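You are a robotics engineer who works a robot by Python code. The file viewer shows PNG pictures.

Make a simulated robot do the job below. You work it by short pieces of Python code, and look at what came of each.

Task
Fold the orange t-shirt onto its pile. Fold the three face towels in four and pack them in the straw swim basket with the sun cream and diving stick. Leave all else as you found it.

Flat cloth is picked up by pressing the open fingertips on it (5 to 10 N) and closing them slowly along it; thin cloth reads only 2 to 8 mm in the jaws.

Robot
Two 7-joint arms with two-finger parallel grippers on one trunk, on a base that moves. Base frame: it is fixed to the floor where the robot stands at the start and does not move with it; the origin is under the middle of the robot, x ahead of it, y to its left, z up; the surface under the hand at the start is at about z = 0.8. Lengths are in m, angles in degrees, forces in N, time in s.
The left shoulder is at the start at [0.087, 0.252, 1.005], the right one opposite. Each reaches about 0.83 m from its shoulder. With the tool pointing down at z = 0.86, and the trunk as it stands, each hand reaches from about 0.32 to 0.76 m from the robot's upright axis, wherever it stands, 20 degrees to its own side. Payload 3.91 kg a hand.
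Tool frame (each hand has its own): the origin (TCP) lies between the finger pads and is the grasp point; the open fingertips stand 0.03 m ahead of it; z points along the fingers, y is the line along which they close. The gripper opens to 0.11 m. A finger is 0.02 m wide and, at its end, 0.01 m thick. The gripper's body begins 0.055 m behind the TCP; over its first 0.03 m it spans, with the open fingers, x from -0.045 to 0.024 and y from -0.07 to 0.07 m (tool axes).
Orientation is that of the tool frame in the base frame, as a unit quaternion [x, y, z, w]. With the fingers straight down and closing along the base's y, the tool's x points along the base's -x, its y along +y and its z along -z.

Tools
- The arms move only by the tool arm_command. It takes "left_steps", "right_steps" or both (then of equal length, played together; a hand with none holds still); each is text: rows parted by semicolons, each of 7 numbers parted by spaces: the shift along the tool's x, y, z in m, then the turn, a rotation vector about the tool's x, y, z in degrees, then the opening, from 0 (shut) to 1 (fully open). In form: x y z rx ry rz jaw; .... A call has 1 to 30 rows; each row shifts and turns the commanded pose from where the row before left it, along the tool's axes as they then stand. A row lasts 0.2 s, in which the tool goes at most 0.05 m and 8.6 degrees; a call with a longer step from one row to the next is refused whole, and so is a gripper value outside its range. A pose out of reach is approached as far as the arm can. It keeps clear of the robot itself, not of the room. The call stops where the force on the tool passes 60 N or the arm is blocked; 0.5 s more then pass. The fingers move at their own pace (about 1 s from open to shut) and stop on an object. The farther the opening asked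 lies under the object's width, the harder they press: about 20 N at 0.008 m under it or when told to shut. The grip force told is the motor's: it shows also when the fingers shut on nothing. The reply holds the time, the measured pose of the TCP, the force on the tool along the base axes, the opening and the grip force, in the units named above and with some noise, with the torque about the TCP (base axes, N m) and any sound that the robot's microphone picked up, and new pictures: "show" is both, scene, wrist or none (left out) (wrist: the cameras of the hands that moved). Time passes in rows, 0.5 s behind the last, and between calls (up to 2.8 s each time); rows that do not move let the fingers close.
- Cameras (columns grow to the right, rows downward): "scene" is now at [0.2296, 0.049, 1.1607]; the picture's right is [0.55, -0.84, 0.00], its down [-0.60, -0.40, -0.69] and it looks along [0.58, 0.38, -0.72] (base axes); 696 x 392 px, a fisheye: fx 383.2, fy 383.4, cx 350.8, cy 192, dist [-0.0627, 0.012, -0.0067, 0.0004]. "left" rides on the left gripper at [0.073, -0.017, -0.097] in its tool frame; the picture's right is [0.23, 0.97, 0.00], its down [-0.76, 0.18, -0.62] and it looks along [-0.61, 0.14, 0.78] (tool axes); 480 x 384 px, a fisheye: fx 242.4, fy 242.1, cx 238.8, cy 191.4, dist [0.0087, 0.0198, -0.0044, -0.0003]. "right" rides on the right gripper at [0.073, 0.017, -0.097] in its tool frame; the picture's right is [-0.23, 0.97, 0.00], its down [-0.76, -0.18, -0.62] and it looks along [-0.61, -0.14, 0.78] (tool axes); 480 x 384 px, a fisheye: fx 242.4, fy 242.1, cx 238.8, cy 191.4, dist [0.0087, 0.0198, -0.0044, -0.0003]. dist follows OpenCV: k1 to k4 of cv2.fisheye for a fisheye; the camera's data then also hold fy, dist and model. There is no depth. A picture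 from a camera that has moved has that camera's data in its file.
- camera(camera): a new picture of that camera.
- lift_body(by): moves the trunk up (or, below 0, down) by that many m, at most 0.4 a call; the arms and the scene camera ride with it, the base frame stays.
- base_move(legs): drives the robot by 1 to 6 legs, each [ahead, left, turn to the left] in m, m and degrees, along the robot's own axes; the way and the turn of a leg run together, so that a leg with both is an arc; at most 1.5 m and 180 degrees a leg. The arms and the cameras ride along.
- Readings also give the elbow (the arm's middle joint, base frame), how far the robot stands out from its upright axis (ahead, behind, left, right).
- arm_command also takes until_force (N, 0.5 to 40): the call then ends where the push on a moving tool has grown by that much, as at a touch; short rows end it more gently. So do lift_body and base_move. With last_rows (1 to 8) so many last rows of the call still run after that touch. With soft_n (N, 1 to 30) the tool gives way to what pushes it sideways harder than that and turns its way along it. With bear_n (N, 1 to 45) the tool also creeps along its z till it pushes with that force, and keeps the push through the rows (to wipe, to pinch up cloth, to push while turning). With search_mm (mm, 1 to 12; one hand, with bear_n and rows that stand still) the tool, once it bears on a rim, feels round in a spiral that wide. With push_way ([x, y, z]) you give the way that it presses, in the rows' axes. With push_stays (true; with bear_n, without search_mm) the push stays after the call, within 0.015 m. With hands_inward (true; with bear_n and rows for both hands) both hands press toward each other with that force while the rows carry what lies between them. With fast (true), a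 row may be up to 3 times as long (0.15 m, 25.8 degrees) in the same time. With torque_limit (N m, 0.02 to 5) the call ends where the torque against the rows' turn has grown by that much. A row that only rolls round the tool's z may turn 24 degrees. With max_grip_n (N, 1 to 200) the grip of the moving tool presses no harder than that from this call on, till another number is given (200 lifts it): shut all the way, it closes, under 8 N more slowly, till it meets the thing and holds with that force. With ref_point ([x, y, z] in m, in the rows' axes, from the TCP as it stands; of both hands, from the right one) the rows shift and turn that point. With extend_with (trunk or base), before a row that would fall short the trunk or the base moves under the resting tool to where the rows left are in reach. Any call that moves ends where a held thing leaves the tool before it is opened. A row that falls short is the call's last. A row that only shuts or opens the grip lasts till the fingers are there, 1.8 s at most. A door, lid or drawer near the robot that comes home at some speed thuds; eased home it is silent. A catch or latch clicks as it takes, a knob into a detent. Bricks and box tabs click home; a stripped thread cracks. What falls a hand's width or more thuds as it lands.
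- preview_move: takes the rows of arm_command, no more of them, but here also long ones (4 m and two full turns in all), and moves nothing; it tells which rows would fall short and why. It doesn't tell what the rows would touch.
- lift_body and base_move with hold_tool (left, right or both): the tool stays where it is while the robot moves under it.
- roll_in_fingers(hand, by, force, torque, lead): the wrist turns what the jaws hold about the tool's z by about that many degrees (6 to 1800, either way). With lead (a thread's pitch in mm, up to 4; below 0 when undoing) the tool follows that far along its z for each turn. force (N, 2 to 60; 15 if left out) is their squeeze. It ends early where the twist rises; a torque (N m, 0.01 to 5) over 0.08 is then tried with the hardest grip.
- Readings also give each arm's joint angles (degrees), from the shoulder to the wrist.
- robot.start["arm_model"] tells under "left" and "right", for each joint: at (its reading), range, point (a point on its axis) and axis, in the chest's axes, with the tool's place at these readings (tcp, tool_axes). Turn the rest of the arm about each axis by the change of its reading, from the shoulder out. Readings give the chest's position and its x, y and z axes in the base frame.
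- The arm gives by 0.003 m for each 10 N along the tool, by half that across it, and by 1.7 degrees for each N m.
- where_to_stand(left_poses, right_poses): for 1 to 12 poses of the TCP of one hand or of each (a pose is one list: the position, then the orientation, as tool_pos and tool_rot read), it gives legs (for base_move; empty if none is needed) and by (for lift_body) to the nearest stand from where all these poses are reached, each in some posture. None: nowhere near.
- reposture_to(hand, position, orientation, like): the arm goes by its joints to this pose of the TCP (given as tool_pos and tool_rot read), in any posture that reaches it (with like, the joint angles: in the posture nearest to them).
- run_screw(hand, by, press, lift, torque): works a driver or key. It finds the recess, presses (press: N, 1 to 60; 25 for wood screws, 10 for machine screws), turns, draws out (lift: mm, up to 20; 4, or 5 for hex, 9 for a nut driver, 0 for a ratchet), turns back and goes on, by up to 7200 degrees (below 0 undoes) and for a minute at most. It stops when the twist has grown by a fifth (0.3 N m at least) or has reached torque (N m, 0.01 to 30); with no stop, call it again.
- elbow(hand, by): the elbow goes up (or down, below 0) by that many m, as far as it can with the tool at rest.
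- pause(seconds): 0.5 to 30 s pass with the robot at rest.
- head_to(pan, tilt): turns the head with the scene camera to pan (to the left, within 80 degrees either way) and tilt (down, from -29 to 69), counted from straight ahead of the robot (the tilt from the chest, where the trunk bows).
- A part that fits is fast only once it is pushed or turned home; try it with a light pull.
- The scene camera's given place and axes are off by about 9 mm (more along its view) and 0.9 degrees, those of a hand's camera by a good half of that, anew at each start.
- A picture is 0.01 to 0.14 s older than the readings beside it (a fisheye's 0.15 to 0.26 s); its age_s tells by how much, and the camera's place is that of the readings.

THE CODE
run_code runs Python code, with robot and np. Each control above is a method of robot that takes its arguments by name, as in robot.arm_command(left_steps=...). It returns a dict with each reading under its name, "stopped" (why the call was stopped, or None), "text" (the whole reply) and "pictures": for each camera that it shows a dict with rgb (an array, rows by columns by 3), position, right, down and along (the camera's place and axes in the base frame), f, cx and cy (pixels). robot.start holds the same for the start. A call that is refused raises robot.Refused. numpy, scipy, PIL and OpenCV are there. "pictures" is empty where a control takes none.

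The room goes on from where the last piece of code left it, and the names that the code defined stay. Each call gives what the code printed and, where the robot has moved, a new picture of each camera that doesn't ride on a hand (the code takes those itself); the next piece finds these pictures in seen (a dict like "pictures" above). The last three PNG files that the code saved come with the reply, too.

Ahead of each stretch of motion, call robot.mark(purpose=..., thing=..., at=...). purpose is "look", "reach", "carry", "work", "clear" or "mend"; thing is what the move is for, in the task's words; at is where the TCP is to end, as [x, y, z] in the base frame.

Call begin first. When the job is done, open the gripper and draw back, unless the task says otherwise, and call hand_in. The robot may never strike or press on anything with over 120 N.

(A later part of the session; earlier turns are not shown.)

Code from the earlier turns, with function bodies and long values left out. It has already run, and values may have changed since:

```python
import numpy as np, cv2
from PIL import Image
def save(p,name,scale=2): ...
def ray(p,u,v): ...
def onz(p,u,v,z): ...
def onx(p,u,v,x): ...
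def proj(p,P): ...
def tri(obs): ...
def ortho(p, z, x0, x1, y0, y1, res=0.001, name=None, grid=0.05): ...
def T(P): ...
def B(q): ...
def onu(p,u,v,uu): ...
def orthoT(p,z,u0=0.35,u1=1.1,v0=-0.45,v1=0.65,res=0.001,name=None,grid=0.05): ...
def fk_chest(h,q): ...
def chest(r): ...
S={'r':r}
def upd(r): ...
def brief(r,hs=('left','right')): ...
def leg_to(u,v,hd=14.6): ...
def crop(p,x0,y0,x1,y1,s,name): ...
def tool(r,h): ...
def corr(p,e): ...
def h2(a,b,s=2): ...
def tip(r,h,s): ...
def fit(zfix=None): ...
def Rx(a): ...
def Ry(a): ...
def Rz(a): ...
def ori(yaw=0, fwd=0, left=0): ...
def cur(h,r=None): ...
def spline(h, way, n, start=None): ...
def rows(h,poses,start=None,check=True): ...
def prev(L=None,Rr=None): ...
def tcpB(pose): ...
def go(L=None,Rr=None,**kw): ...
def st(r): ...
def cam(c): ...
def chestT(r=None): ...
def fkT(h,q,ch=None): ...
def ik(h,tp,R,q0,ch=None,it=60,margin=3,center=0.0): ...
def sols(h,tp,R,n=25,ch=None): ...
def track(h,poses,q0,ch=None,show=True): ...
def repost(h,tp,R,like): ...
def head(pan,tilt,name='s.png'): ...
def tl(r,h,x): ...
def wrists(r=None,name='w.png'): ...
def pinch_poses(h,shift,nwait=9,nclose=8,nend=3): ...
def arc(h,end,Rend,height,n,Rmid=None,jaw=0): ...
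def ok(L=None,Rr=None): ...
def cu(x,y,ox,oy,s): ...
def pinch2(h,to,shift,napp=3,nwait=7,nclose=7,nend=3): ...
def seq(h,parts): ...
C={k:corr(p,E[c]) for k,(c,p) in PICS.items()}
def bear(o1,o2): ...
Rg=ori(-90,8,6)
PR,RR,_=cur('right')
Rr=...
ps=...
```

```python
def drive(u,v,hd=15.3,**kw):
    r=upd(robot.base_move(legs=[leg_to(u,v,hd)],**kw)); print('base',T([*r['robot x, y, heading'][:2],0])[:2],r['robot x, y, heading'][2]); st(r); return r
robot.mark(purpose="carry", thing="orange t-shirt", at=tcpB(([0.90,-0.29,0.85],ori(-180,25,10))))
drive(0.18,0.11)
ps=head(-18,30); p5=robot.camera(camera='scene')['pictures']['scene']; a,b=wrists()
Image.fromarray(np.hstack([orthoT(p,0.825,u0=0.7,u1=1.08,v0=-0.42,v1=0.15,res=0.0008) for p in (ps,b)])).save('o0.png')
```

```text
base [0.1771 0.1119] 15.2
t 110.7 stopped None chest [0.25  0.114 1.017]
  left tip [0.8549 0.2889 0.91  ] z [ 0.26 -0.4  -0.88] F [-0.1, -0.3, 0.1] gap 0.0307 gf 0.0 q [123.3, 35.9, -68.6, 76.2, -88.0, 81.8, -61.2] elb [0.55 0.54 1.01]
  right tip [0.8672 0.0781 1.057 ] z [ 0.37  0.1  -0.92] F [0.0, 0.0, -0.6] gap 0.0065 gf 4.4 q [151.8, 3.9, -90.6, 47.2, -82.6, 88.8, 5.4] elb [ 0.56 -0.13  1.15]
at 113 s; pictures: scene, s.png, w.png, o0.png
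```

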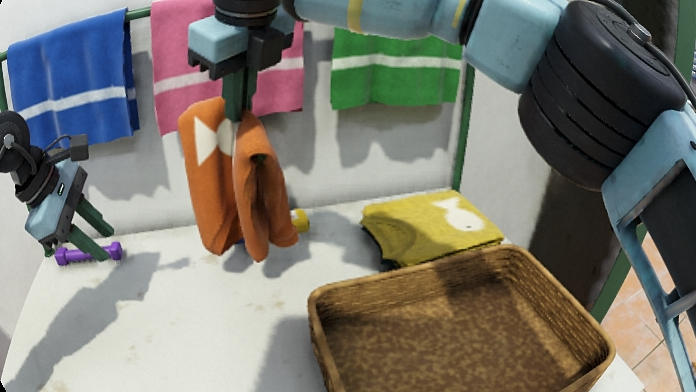

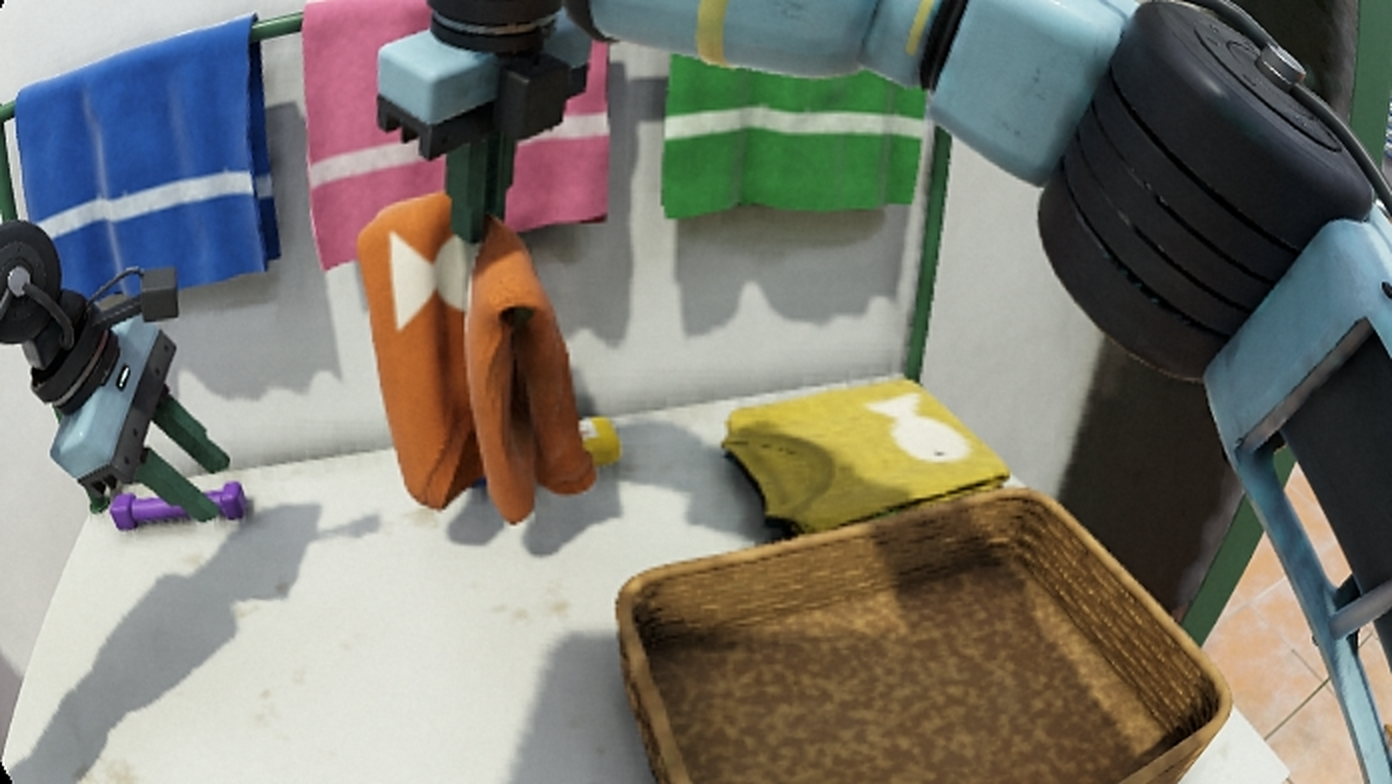

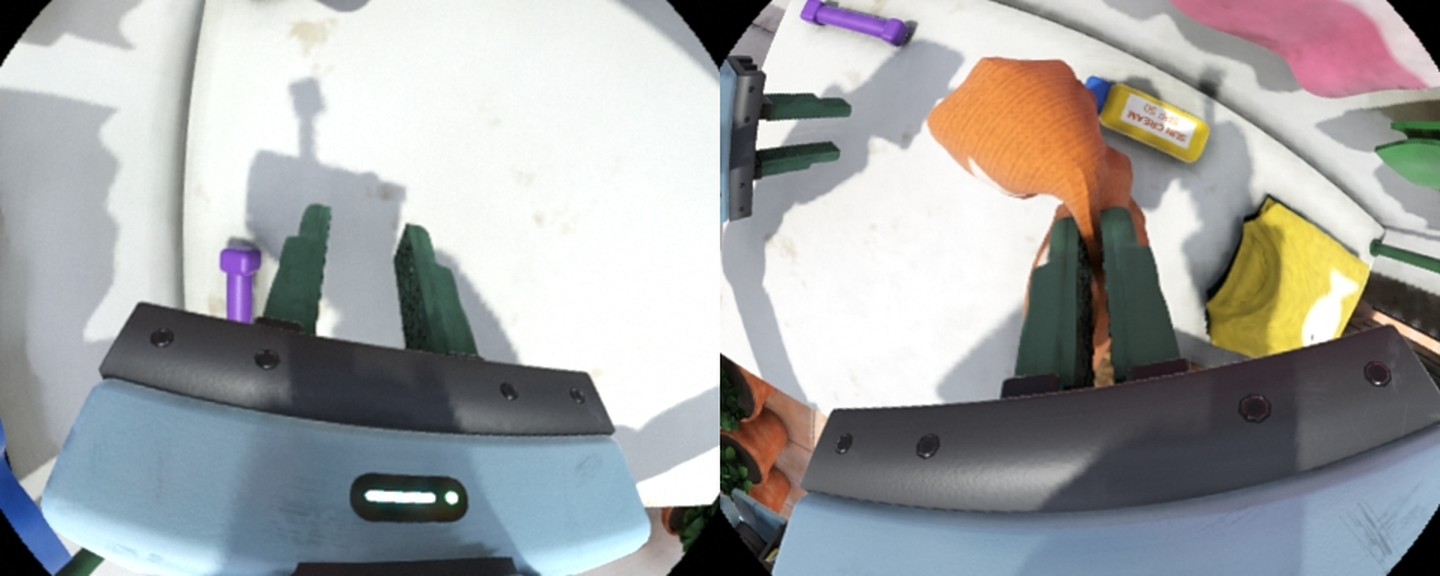

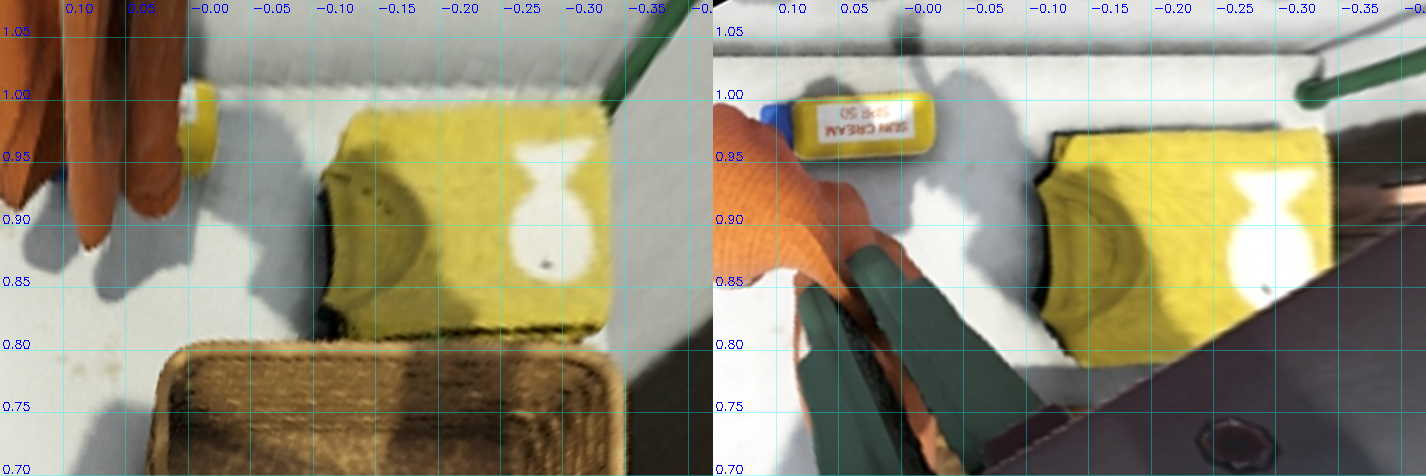

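```python
def fromO(p,uu,vv,z): return proj(p,B([uu,vv,z]))
for nm,s_,r_ in [('eye',(0.868,-0.287),(0.849,-0.292)),('tail1',(0.963,-0.258),(0.944,-0.264)),('tail2',(0.968,-0.327),(0.946,-0.332)),('neck far',(0.942,-0.107),(0.933,-0.107))]:
    X,res=tri([(ps,*fromO(ps,*s_,0.825)),(b,*fromO(b,*r_,0.825))]); print(nm,T(X),res)
Image.fromarray(np.hstack([orthoT(p,0.836,u0=0.7,u1=1.08,v0=-0.42,v1=0.15,res=0.0008) for p in (ps,b)])).save('o0.png')
for uv in [(515,523),(435,510),(570,492),(470,240)]:
    print(uv,[T(onu(ps,*h2(*uv),x)).round(3) for x in (0.82,0.86,0.90)])
```

```text
eye [ 0.8502 -0.2731  0.8409] [0.0014 0.0014]
tail1 [ 0.9407 -0.2451  0.8416] [0.0018 0.0018]
tail2 [ 0.9423 -0.3084  0.8435] [0.0013 0.0013]
neck far [ 0.9319 -0.1032  0.8321] [0.0001 0.0001]
(515, 523) [array([0.82 , 0.079, 0.875]), array([0.86 , 0.079, 0.842]), array([0.9  , 0.078, 0.81 ])]
(435, 510) [array([0.82 , 0.13 , 0.895]), array([0.86 , 0.134, 0.865]), array([0.9  , 0.139, 0.834])]
(570, 492) [array([0.82 , 0.04 , 0.893]), array([0.86 , 0.036, 0.862]), array([0.9  , 0.031, 0.832])]
(470, 240) [array([0.82 , 0.083, 1.068]), array([0.86 , 0.083, 1.056]), array([0.9  , 0.084, 1.043])]
at 113 s; pictures: o0.png
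```

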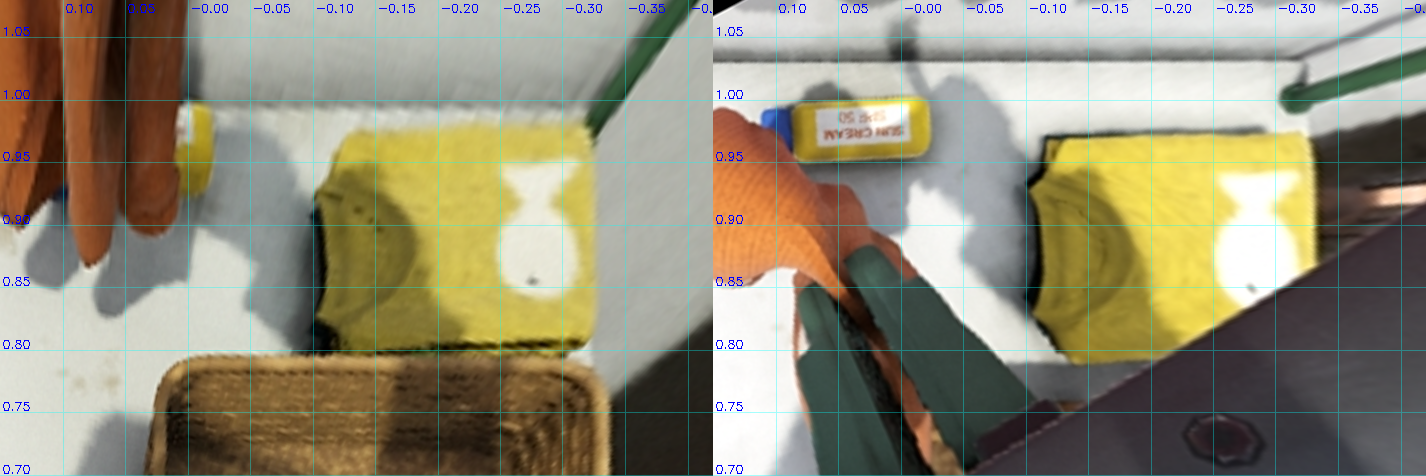

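```python
Rr=spline('right',[(0.3,[0.884,-0.03,1.062],ori(-175,17,3),0),(0.45,[0.884,-0.10,1.048],ori(-180,15,5),0),(0.6,[0.884,-0.158,1.003],ori(-180,14,12),0),(0.75,[0.884,-0.213,0.955],ori(-180,12,18),0),(0.9,[0.884,-0.255,0.908],ori(-180,11,22),0),(1,[0.884,-0.272,0.88],ori(-180,10,24),0)],28)
ok(None,Rr); track('right',Rr[3::4],S['r']['right_joint angles']);
```

```text
every row is in reach
   [0.879 0.031 1.061] [151.   6. -90.  42. -83.  93.  15.] err 0.000 0.0 elb [ 0.57 -0.14  1.15] wr [0.8  0.02 1.27]
   [ 0.884 -0.024  1.062] [151.   9. -90.  40. -83.  96.  25.] err 0.000 0.0 elb [ 0.57 -0.16  1.15] wr [ 0.82 -0.04  1.27]
   [ 0.884 -0.091  1.051] [150.  18. -89.  43. -83.  97.  27.] err 0.000 0.0 elb [ 0.56 -0.21  1.14] wr [ 0.83 -0.11  1.26]
   [ 0.884 -0.147  1.012] [145.  28. -87.  49. -81.  93.  25.] err 0.000 0.0 elb [ 0.55 -0.27  1.11] wr [ 0.83 -0.19  1.22]
   [ 0.884 -0.201  0.966] [140.  35. -85.  49. -77.  91.  18.] err 0.000 0.0 elb [ 0.55 -0.31  1.08] wr [ 0.84 -0.26  1.17]
   [ 0.884 -0.245  0.921] [135.  38. -84.  44. -74.  89.  10.] err 0.000 0.0 elb [ 0.54 -0.32  1.05] wr [ 0.84 -0.32  1.12]
   [ 0.884 -0.272  0.88 ] [130.  39. -83.  37. -72.  89.   2.] err 0.000 0.0 elb [ 0.54 -0.32  1.03] wr [ 0.85 -0.36  1.08]
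at 113 s; pictures: scene
```

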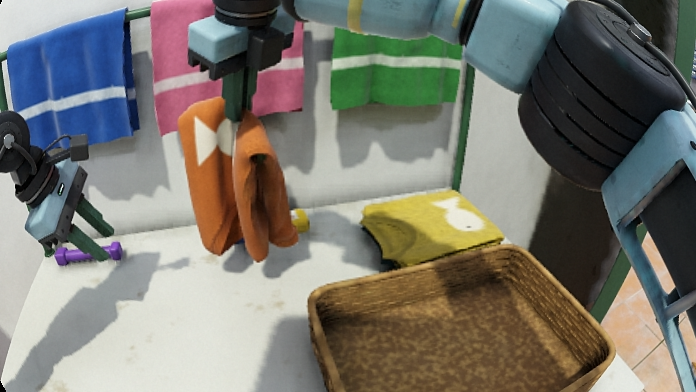

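```python
robot.mark(purpose="carry", thing="orange t-shirt onto its pile", at=tcpB(Rr[-1]))
lay=Rr
r=go(None,lay[:16]); a,b=wrists(); ps=cam('scene'); save(ps,'s.png')
```

```text
t 116.8 stopped None chest [0.249 0.114 1.017]
  left tip [0.8547 0.2891 0.9101] z [ 0.26 -0.4  -0.88] F [0.3, -0.3, 0.3] gap 0.0307 gf 0.1 q [123.3, 35.9, -68.6, 76.2, -88.0, 81.8, -61.2] elb [0.55 0.54 1.01]
  right tip [ 0.8845 -0.147   1.012 ] z [ 0.24  0.18 -0.95] F [0.3, 0.2, 0.1] gap 0.0062 gf 4.3 q [146.1, 28.0, -89.4, 49.2, -78.5, 92.5, 24.5] elb [ 0.55 -0.27  1.12]
  >> right joints allow a turn about the tool's z of: [150.0, -190.0]
at 117 s; pictures: scene, w.png, s.png
```

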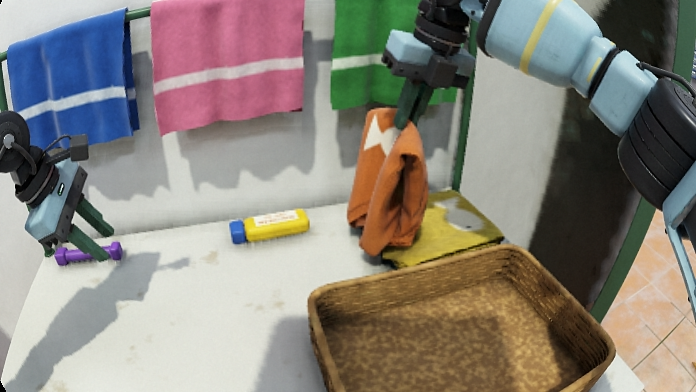

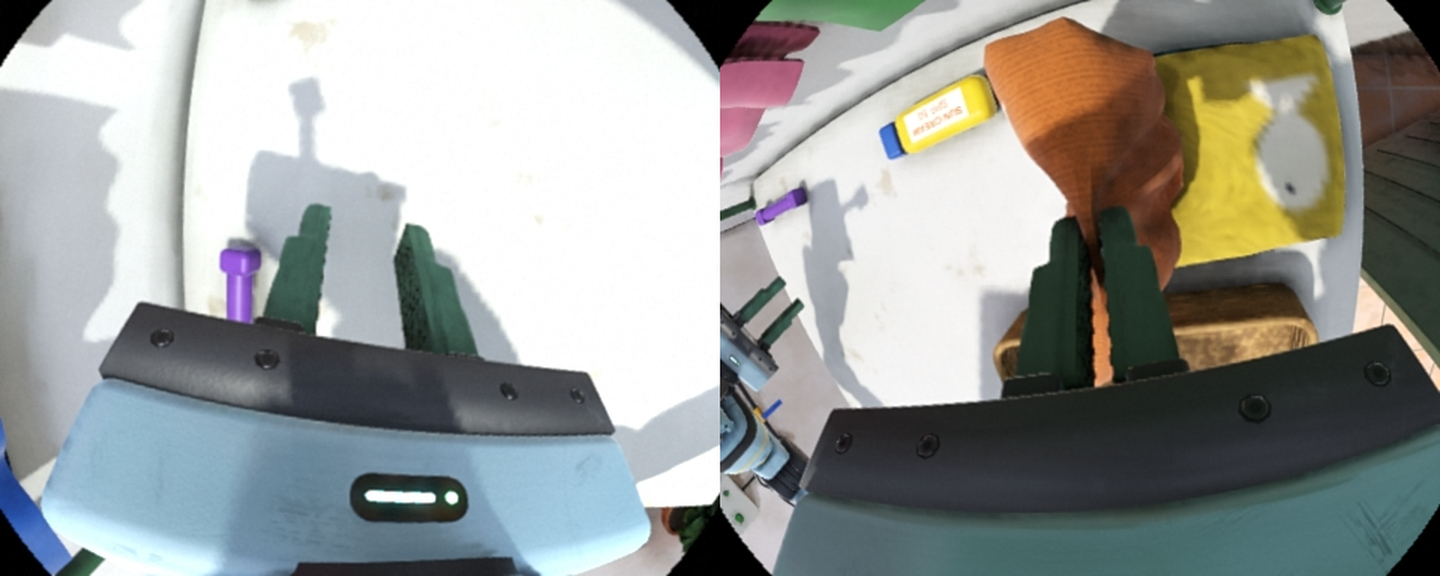

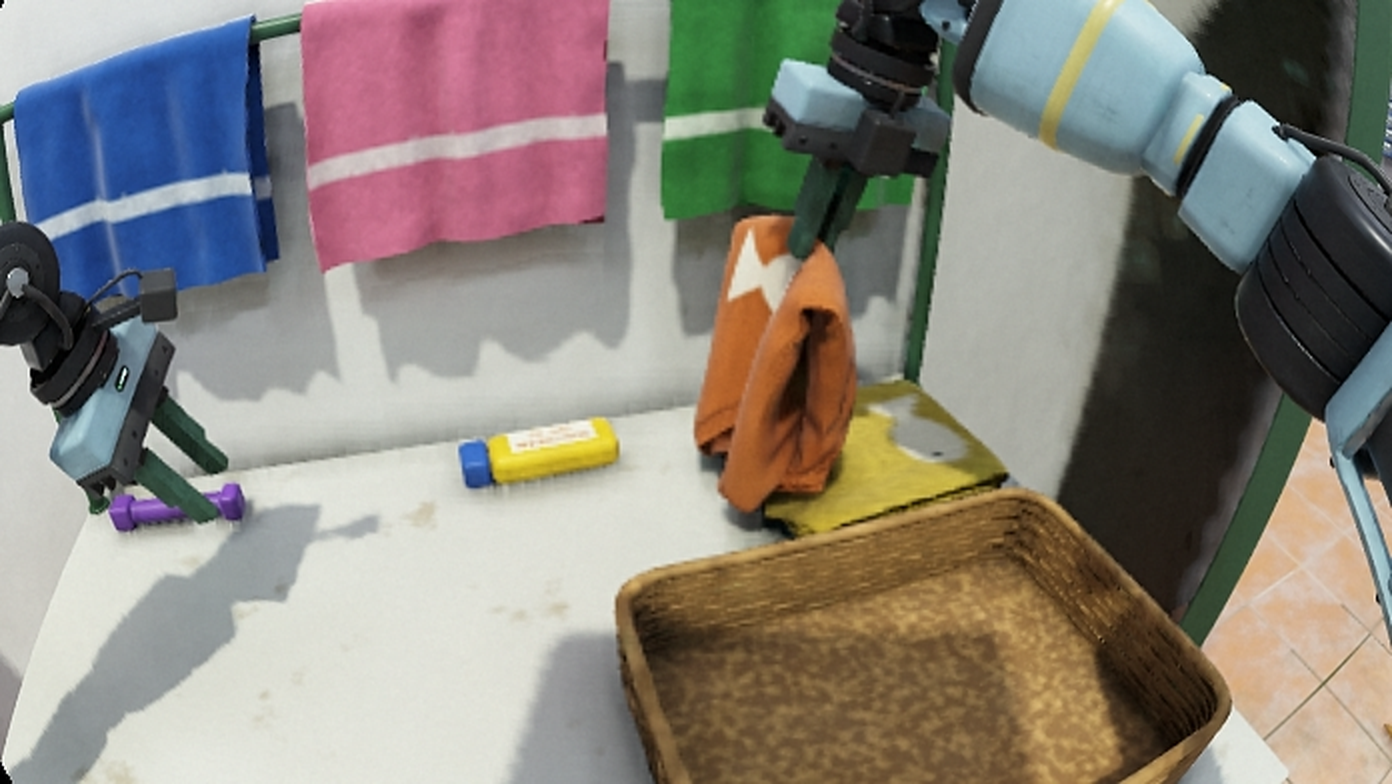

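```python
r=go(None,lay[16:]); a,b=wrists(); ps=cam('scene'); save(ps,'s.png')
Image.fromarray(np.hstack([orthoT(p,0.85,u0=0.7,u1=1.08,v0=-0.42,v1=0.05,res=0.0007) for p in (ps,b)])).save('o0.png')
```

```text
t 120.1 stopped None chest [0.25  0.114 1.017]
  left tip [0.8548 0.2891 0.91  ] z [ 0.26 -0.4  -0.88] F [0.2, -0.3, 0.1] gap 0.0307 gf 0.0 q [123.3, 35.9, -68.6, 76.2, -88.0, 81.8, -61.2] elb [0.55 0.54 1.01]
  right tip [ 0.8837 -0.2716  0.8797] z [ 0.18  0.4  -0.9 ] F [0.2, 0.2, -0.1] gap 0.006 gf 3.8 q [130.5, 39.0, -84.0, 38.2, -70.8, 88.2, 2.8] elb [ 0.54 -0.33  1.03]
  >> right joints allow a turn about the tool's z of: [170.0, -170.0]
at 120 s; pictures: scene, w.png, s.png, o0.png
```

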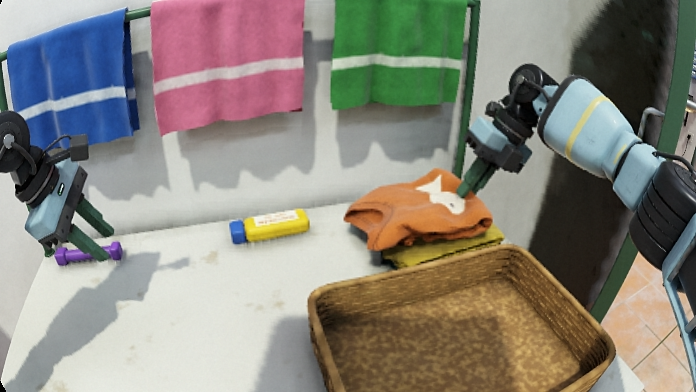

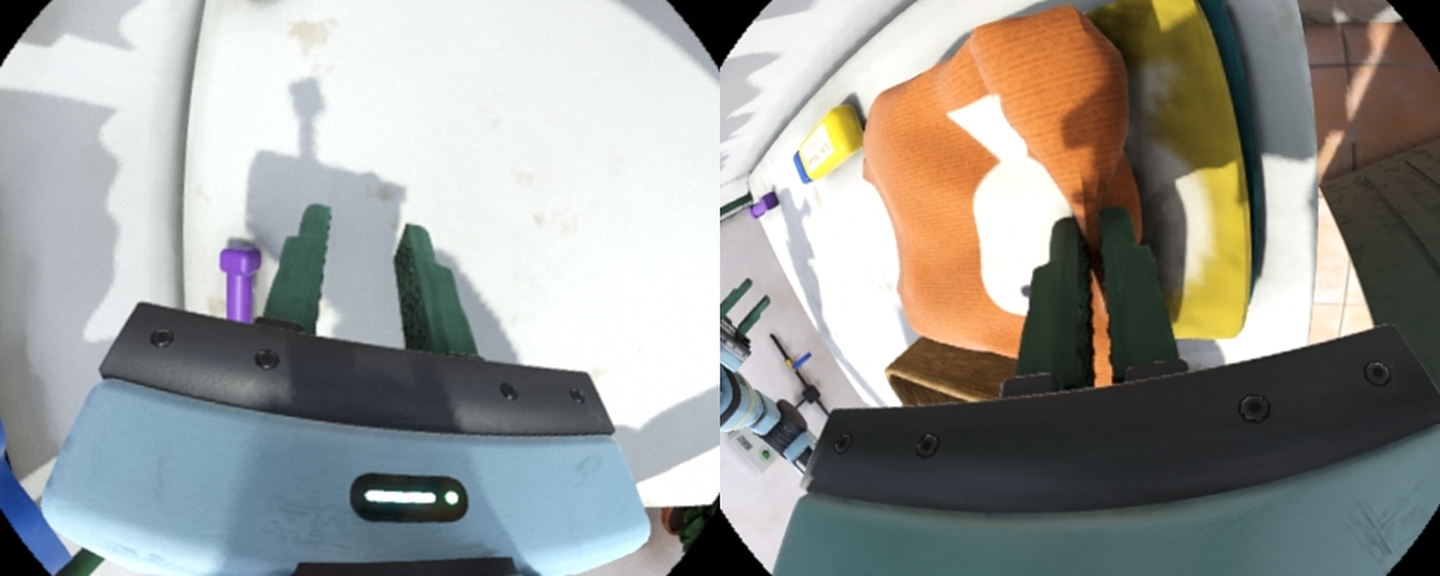

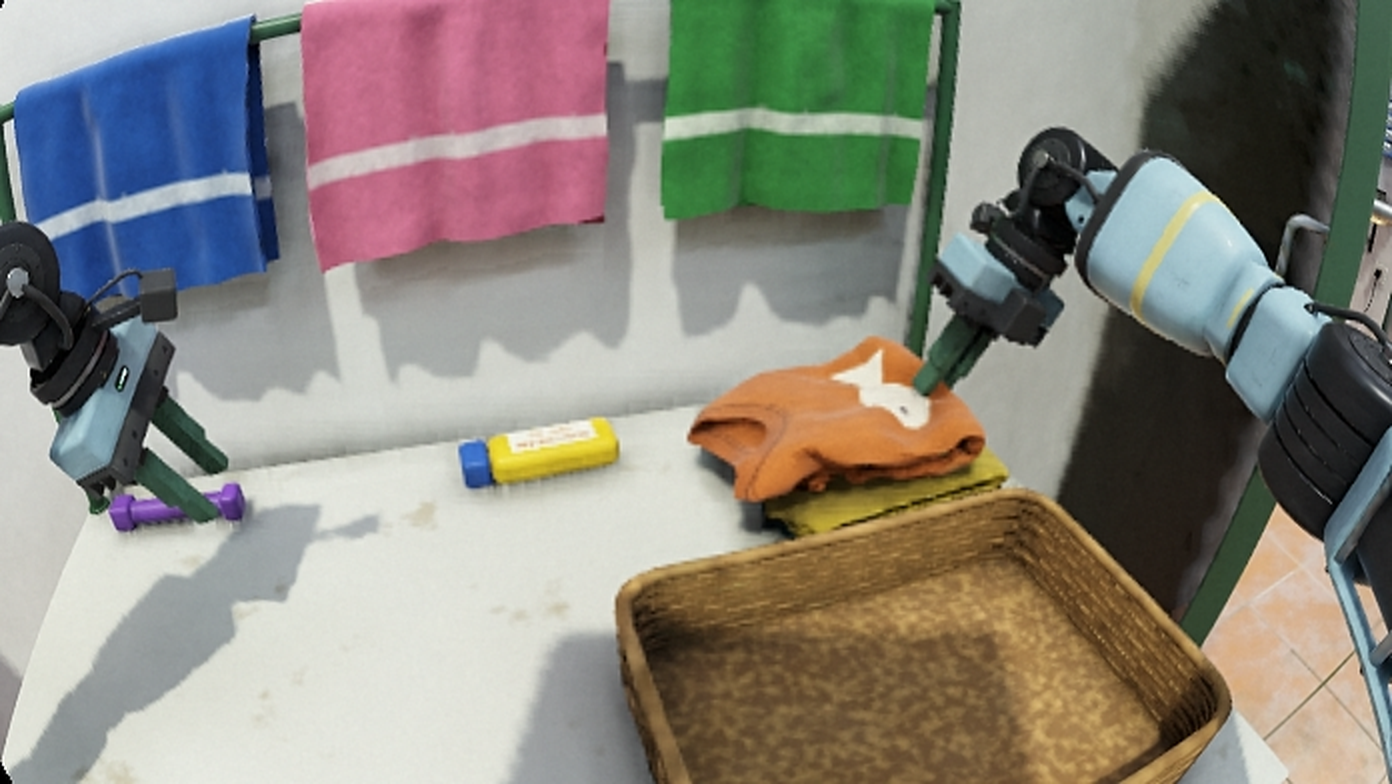

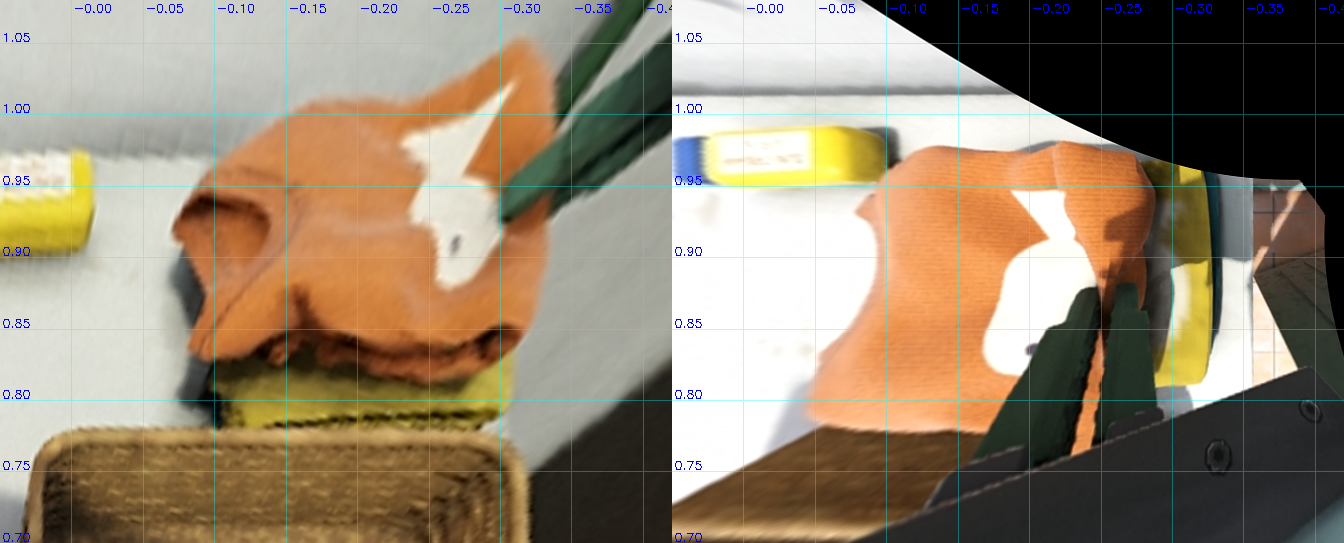

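```python
Rr=spline('right',[(0.6,[0.881,-0.292,0.874],ori(-180,9,25),0),(1,[0.879,-0.300,0.864],ori(-180,8,26),0)],7)
if ok(None,Rr):
    robot.mark(purpose="carry", thing="orange t-shirt onto its pile", at=tcpB(Rr[-1]))
    r=go(None,Rr); a,b=wrists(); ps=cam('scene'); save(ps,'s.png'); crop(ps,330,140,530,290,6,'c.png')
```

```text
every row is in reach
t 122.0 stopped None chest [0.249 0.114 1.017]
  left tip [0.8547 0.289  0.9101] z [ 0.26 -0.4  -0.88] F [0.2, -0.3, 0.3] gap 0.0307 gf 0.0 q [123.3, 35.9, -68.6, 76.2, -88.0, 81.8, -61.2] elb [0.55 0.54 1.01]
  right tip [ 0.8784 -0.2998  0.8642] z [ 0.14  0.43 -0.89] F [0.2, 0.4, 0.0] gap 0.0062 gf 4.1 q [129.4, 35.0, -83.6, 23.9, -70.0, 92.9, -7.6] elb [ 0.55 -0.31  1.03]
  >> right joints allow a turn about the tool's z of: [190.0, -160.0]
at 123 s; pictures: scene, w.png, s.png, c.png
```

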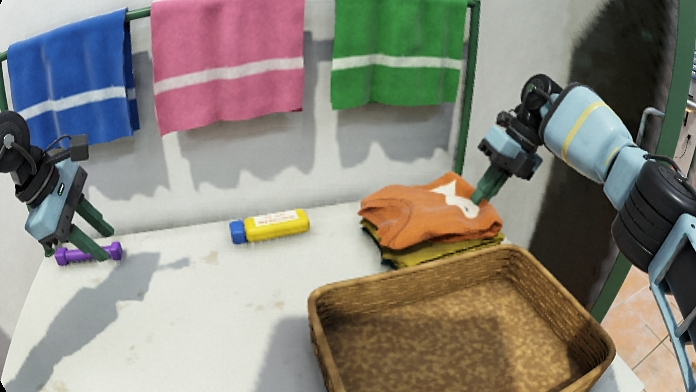

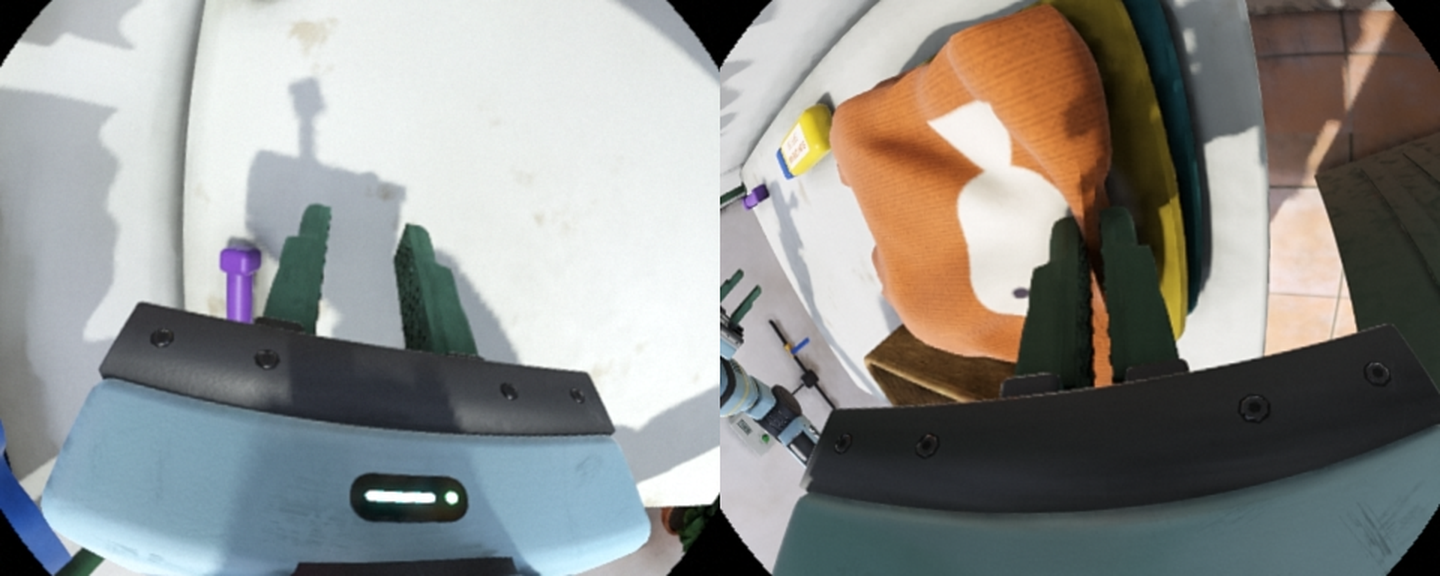

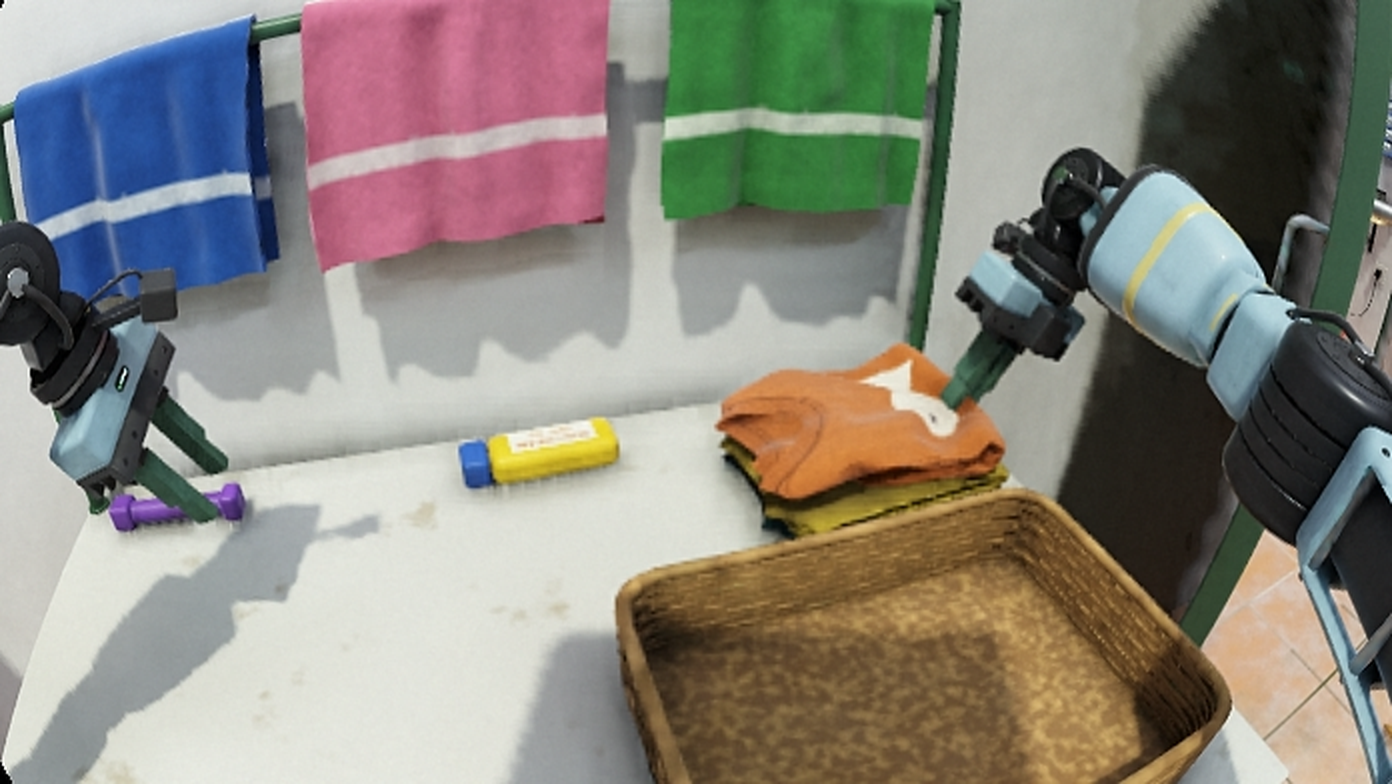

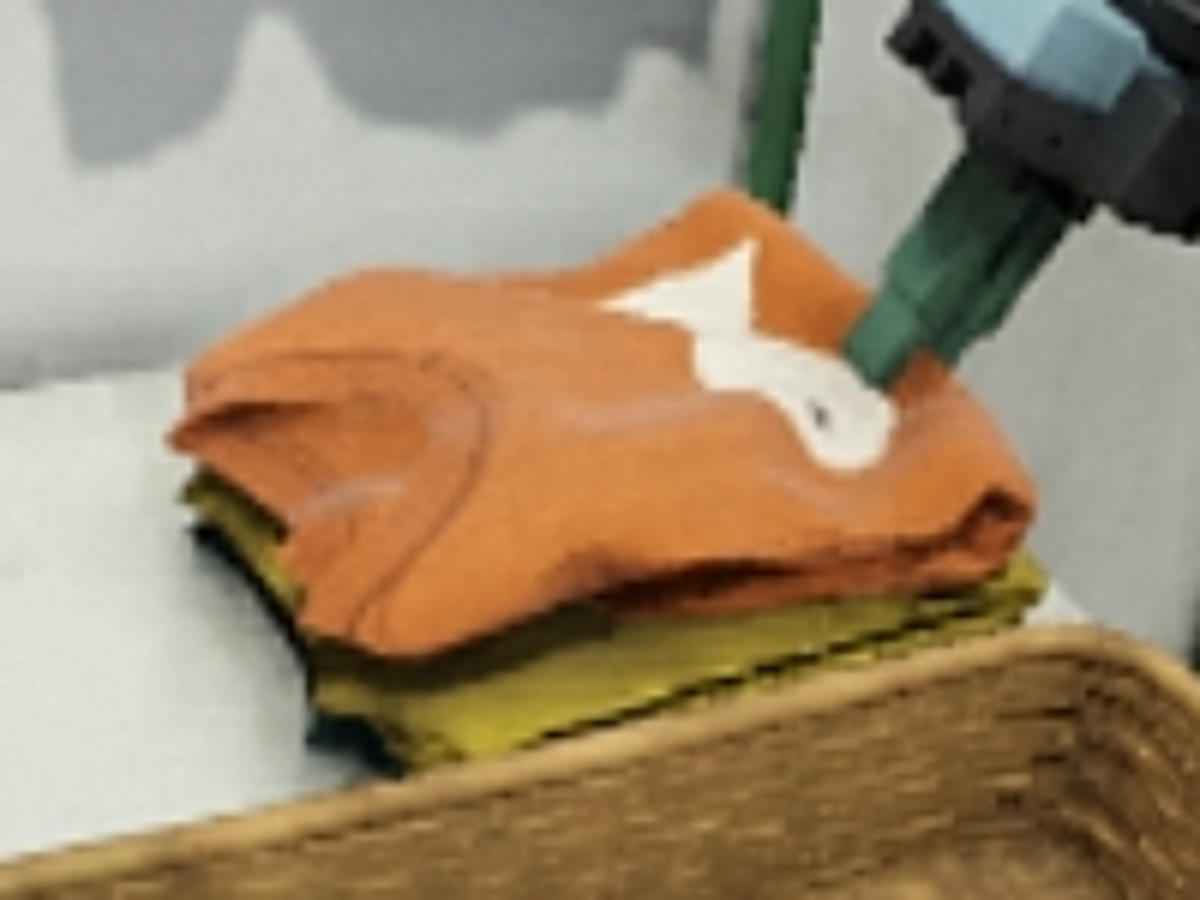

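```python
PR,RR,_=cur('right')
Rr=spline('right',[(0.3,PR+[-0.002,-0.010,0.002],ori(-180,9,18),.3),(0.55,[0.872,-0.322,0.90],ori(-180,12,10),.34),(1,[0.81,-0.24,0.99],ori(-140,25,5),.34)],15)
if ok(None,Rr):
    robot.mark(purpose="clear", thing="orange t-shirt", at=tcpB(Rr[-1]))
    r=go(None,Rr); a,b=wrists(); ps=cam('scene'); save(ps,'s.png'); crop(ps,330,140,530,290,6,'c.png')
```

```text
every row is in reach
t 126.1 stopped None chest [0.249 0.114 1.018]
  left tip [0.8548 0.2891 0.9099] z [ 0.26 -0.4  -0.88] F [0.6, -0.1, 0.5] gap 0.0307 gf 0.1 q [123.3, 35.9, -68.6, 76.2, -88.0, 81.8, -61.2] elb [0.55 0.54 1.01]
  right tip [ 0.811  -0.2405  0.9906] z [ 0.42  0.07 -0.9 ] F [-0.1, 0.0, 0.0] gap 0.0364 gf 0.0 q [147.5, 55.5, -90.0, 87.9, -87.9, 85.1, -5.8] elb [ 0.46 -0.4   1.09]
  >> right joints allow a turn about the tool's z of: [170.0, -160.0]
at 126 s; pictures: scene, w.png, s.png, c.png
```

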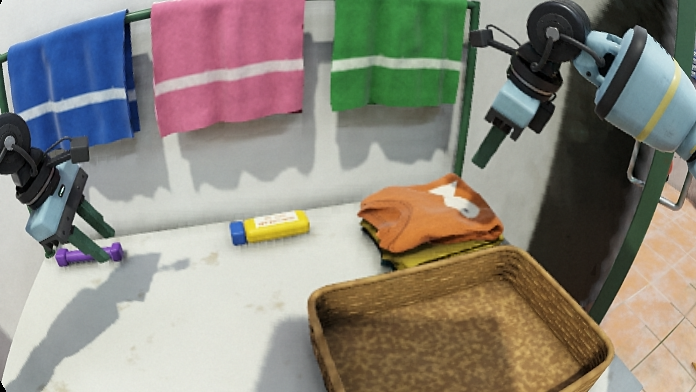

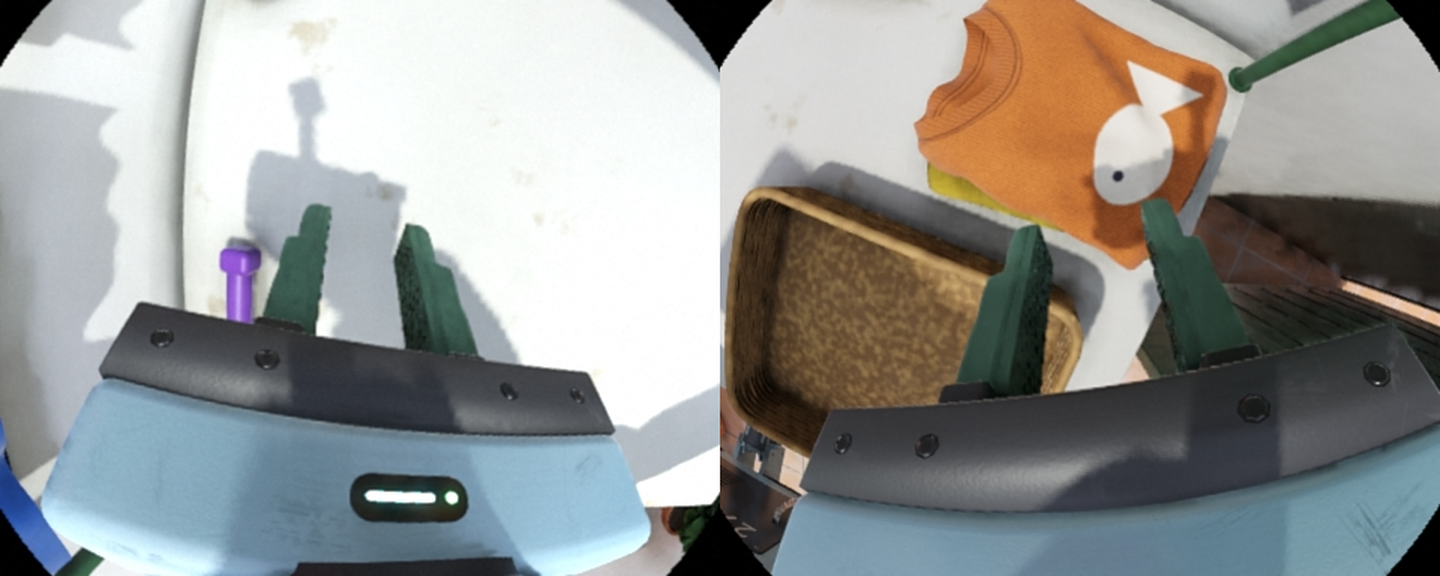

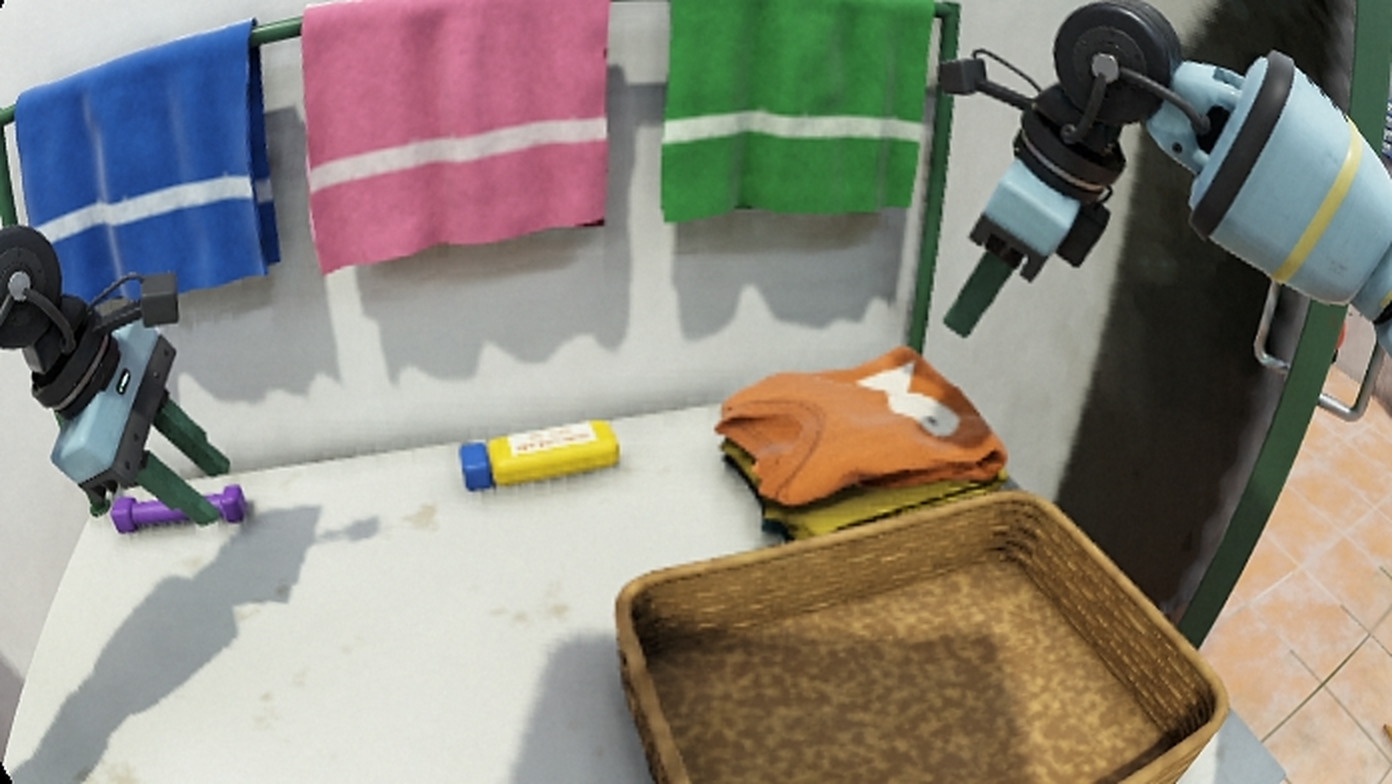

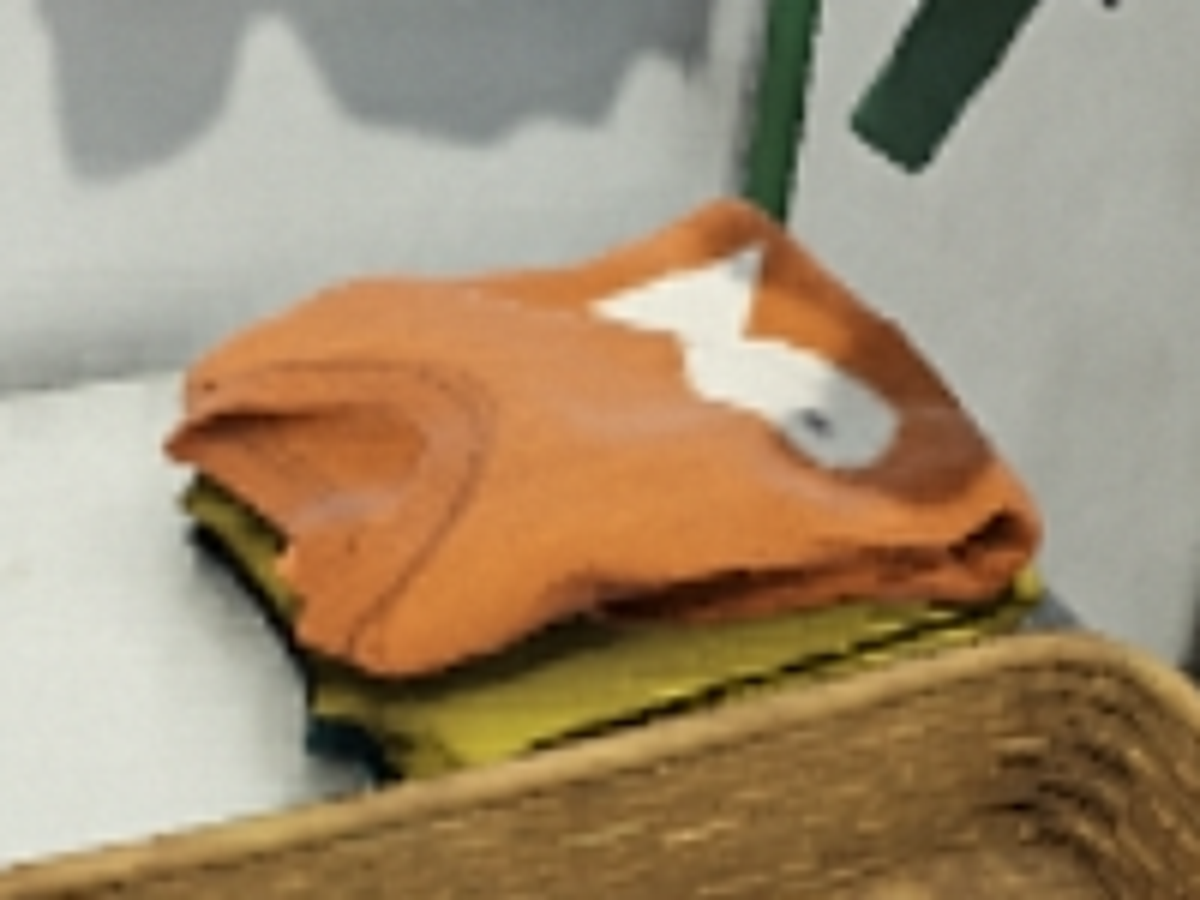

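```python
for nm,s_,r_ in [('eye',cu(818,421,330,140,6),h2(1117-720,176,1.5)),('tail',cu(762,248,330,140,6),h2(1203-720,96,1.5)),('tail2',cu(592,312,330,140,6),h2(1127-720,62,1.5)),('neck near',cu(275,572,330,140,6),h2(915-720,124,1.5))]:
    X,res=tri([(ps,*s_),(b,*r_)]); print(nm,T(X),res)
print('post R foot',T(onz(b,*h2(1240-720,80,1.5),0.805)),'post L foot',T(onz(C['s4'],*h2(541,128),0.803)),T(onz(ps,*h2(98,512),0.803)))
orthoT(b,0.858,u0=0.7,u1=1.08,v0=-0.42,v1=0.05,res=0.0007,name='o0.png')
robot.mark(purpose="look", thing="face towels on the rail", at=tcpB(Rr[-1]))
p6=head(0,15); r6=S['r']
```

```text
eye [ 0.8512 -0.2597  0.8752] [0.0015 0.0015]
tail [ 0.9347 -0.2923  0.8811] [0.0021 0.0021]
tail2 [ 0.9362 -0.2338  0.8671] [0.0013 0.0013]
neck near [ 0.8381 -0.1023  0.8639] [0.0091 0.0091]
post R foot [ 1.009 -0.347  0.805] post L foot [1.0114 0.5213 0.803 ] [1.0046 0.5211 0.803 ]
at 127 s; pictures: scene, o0.png, s.png
```

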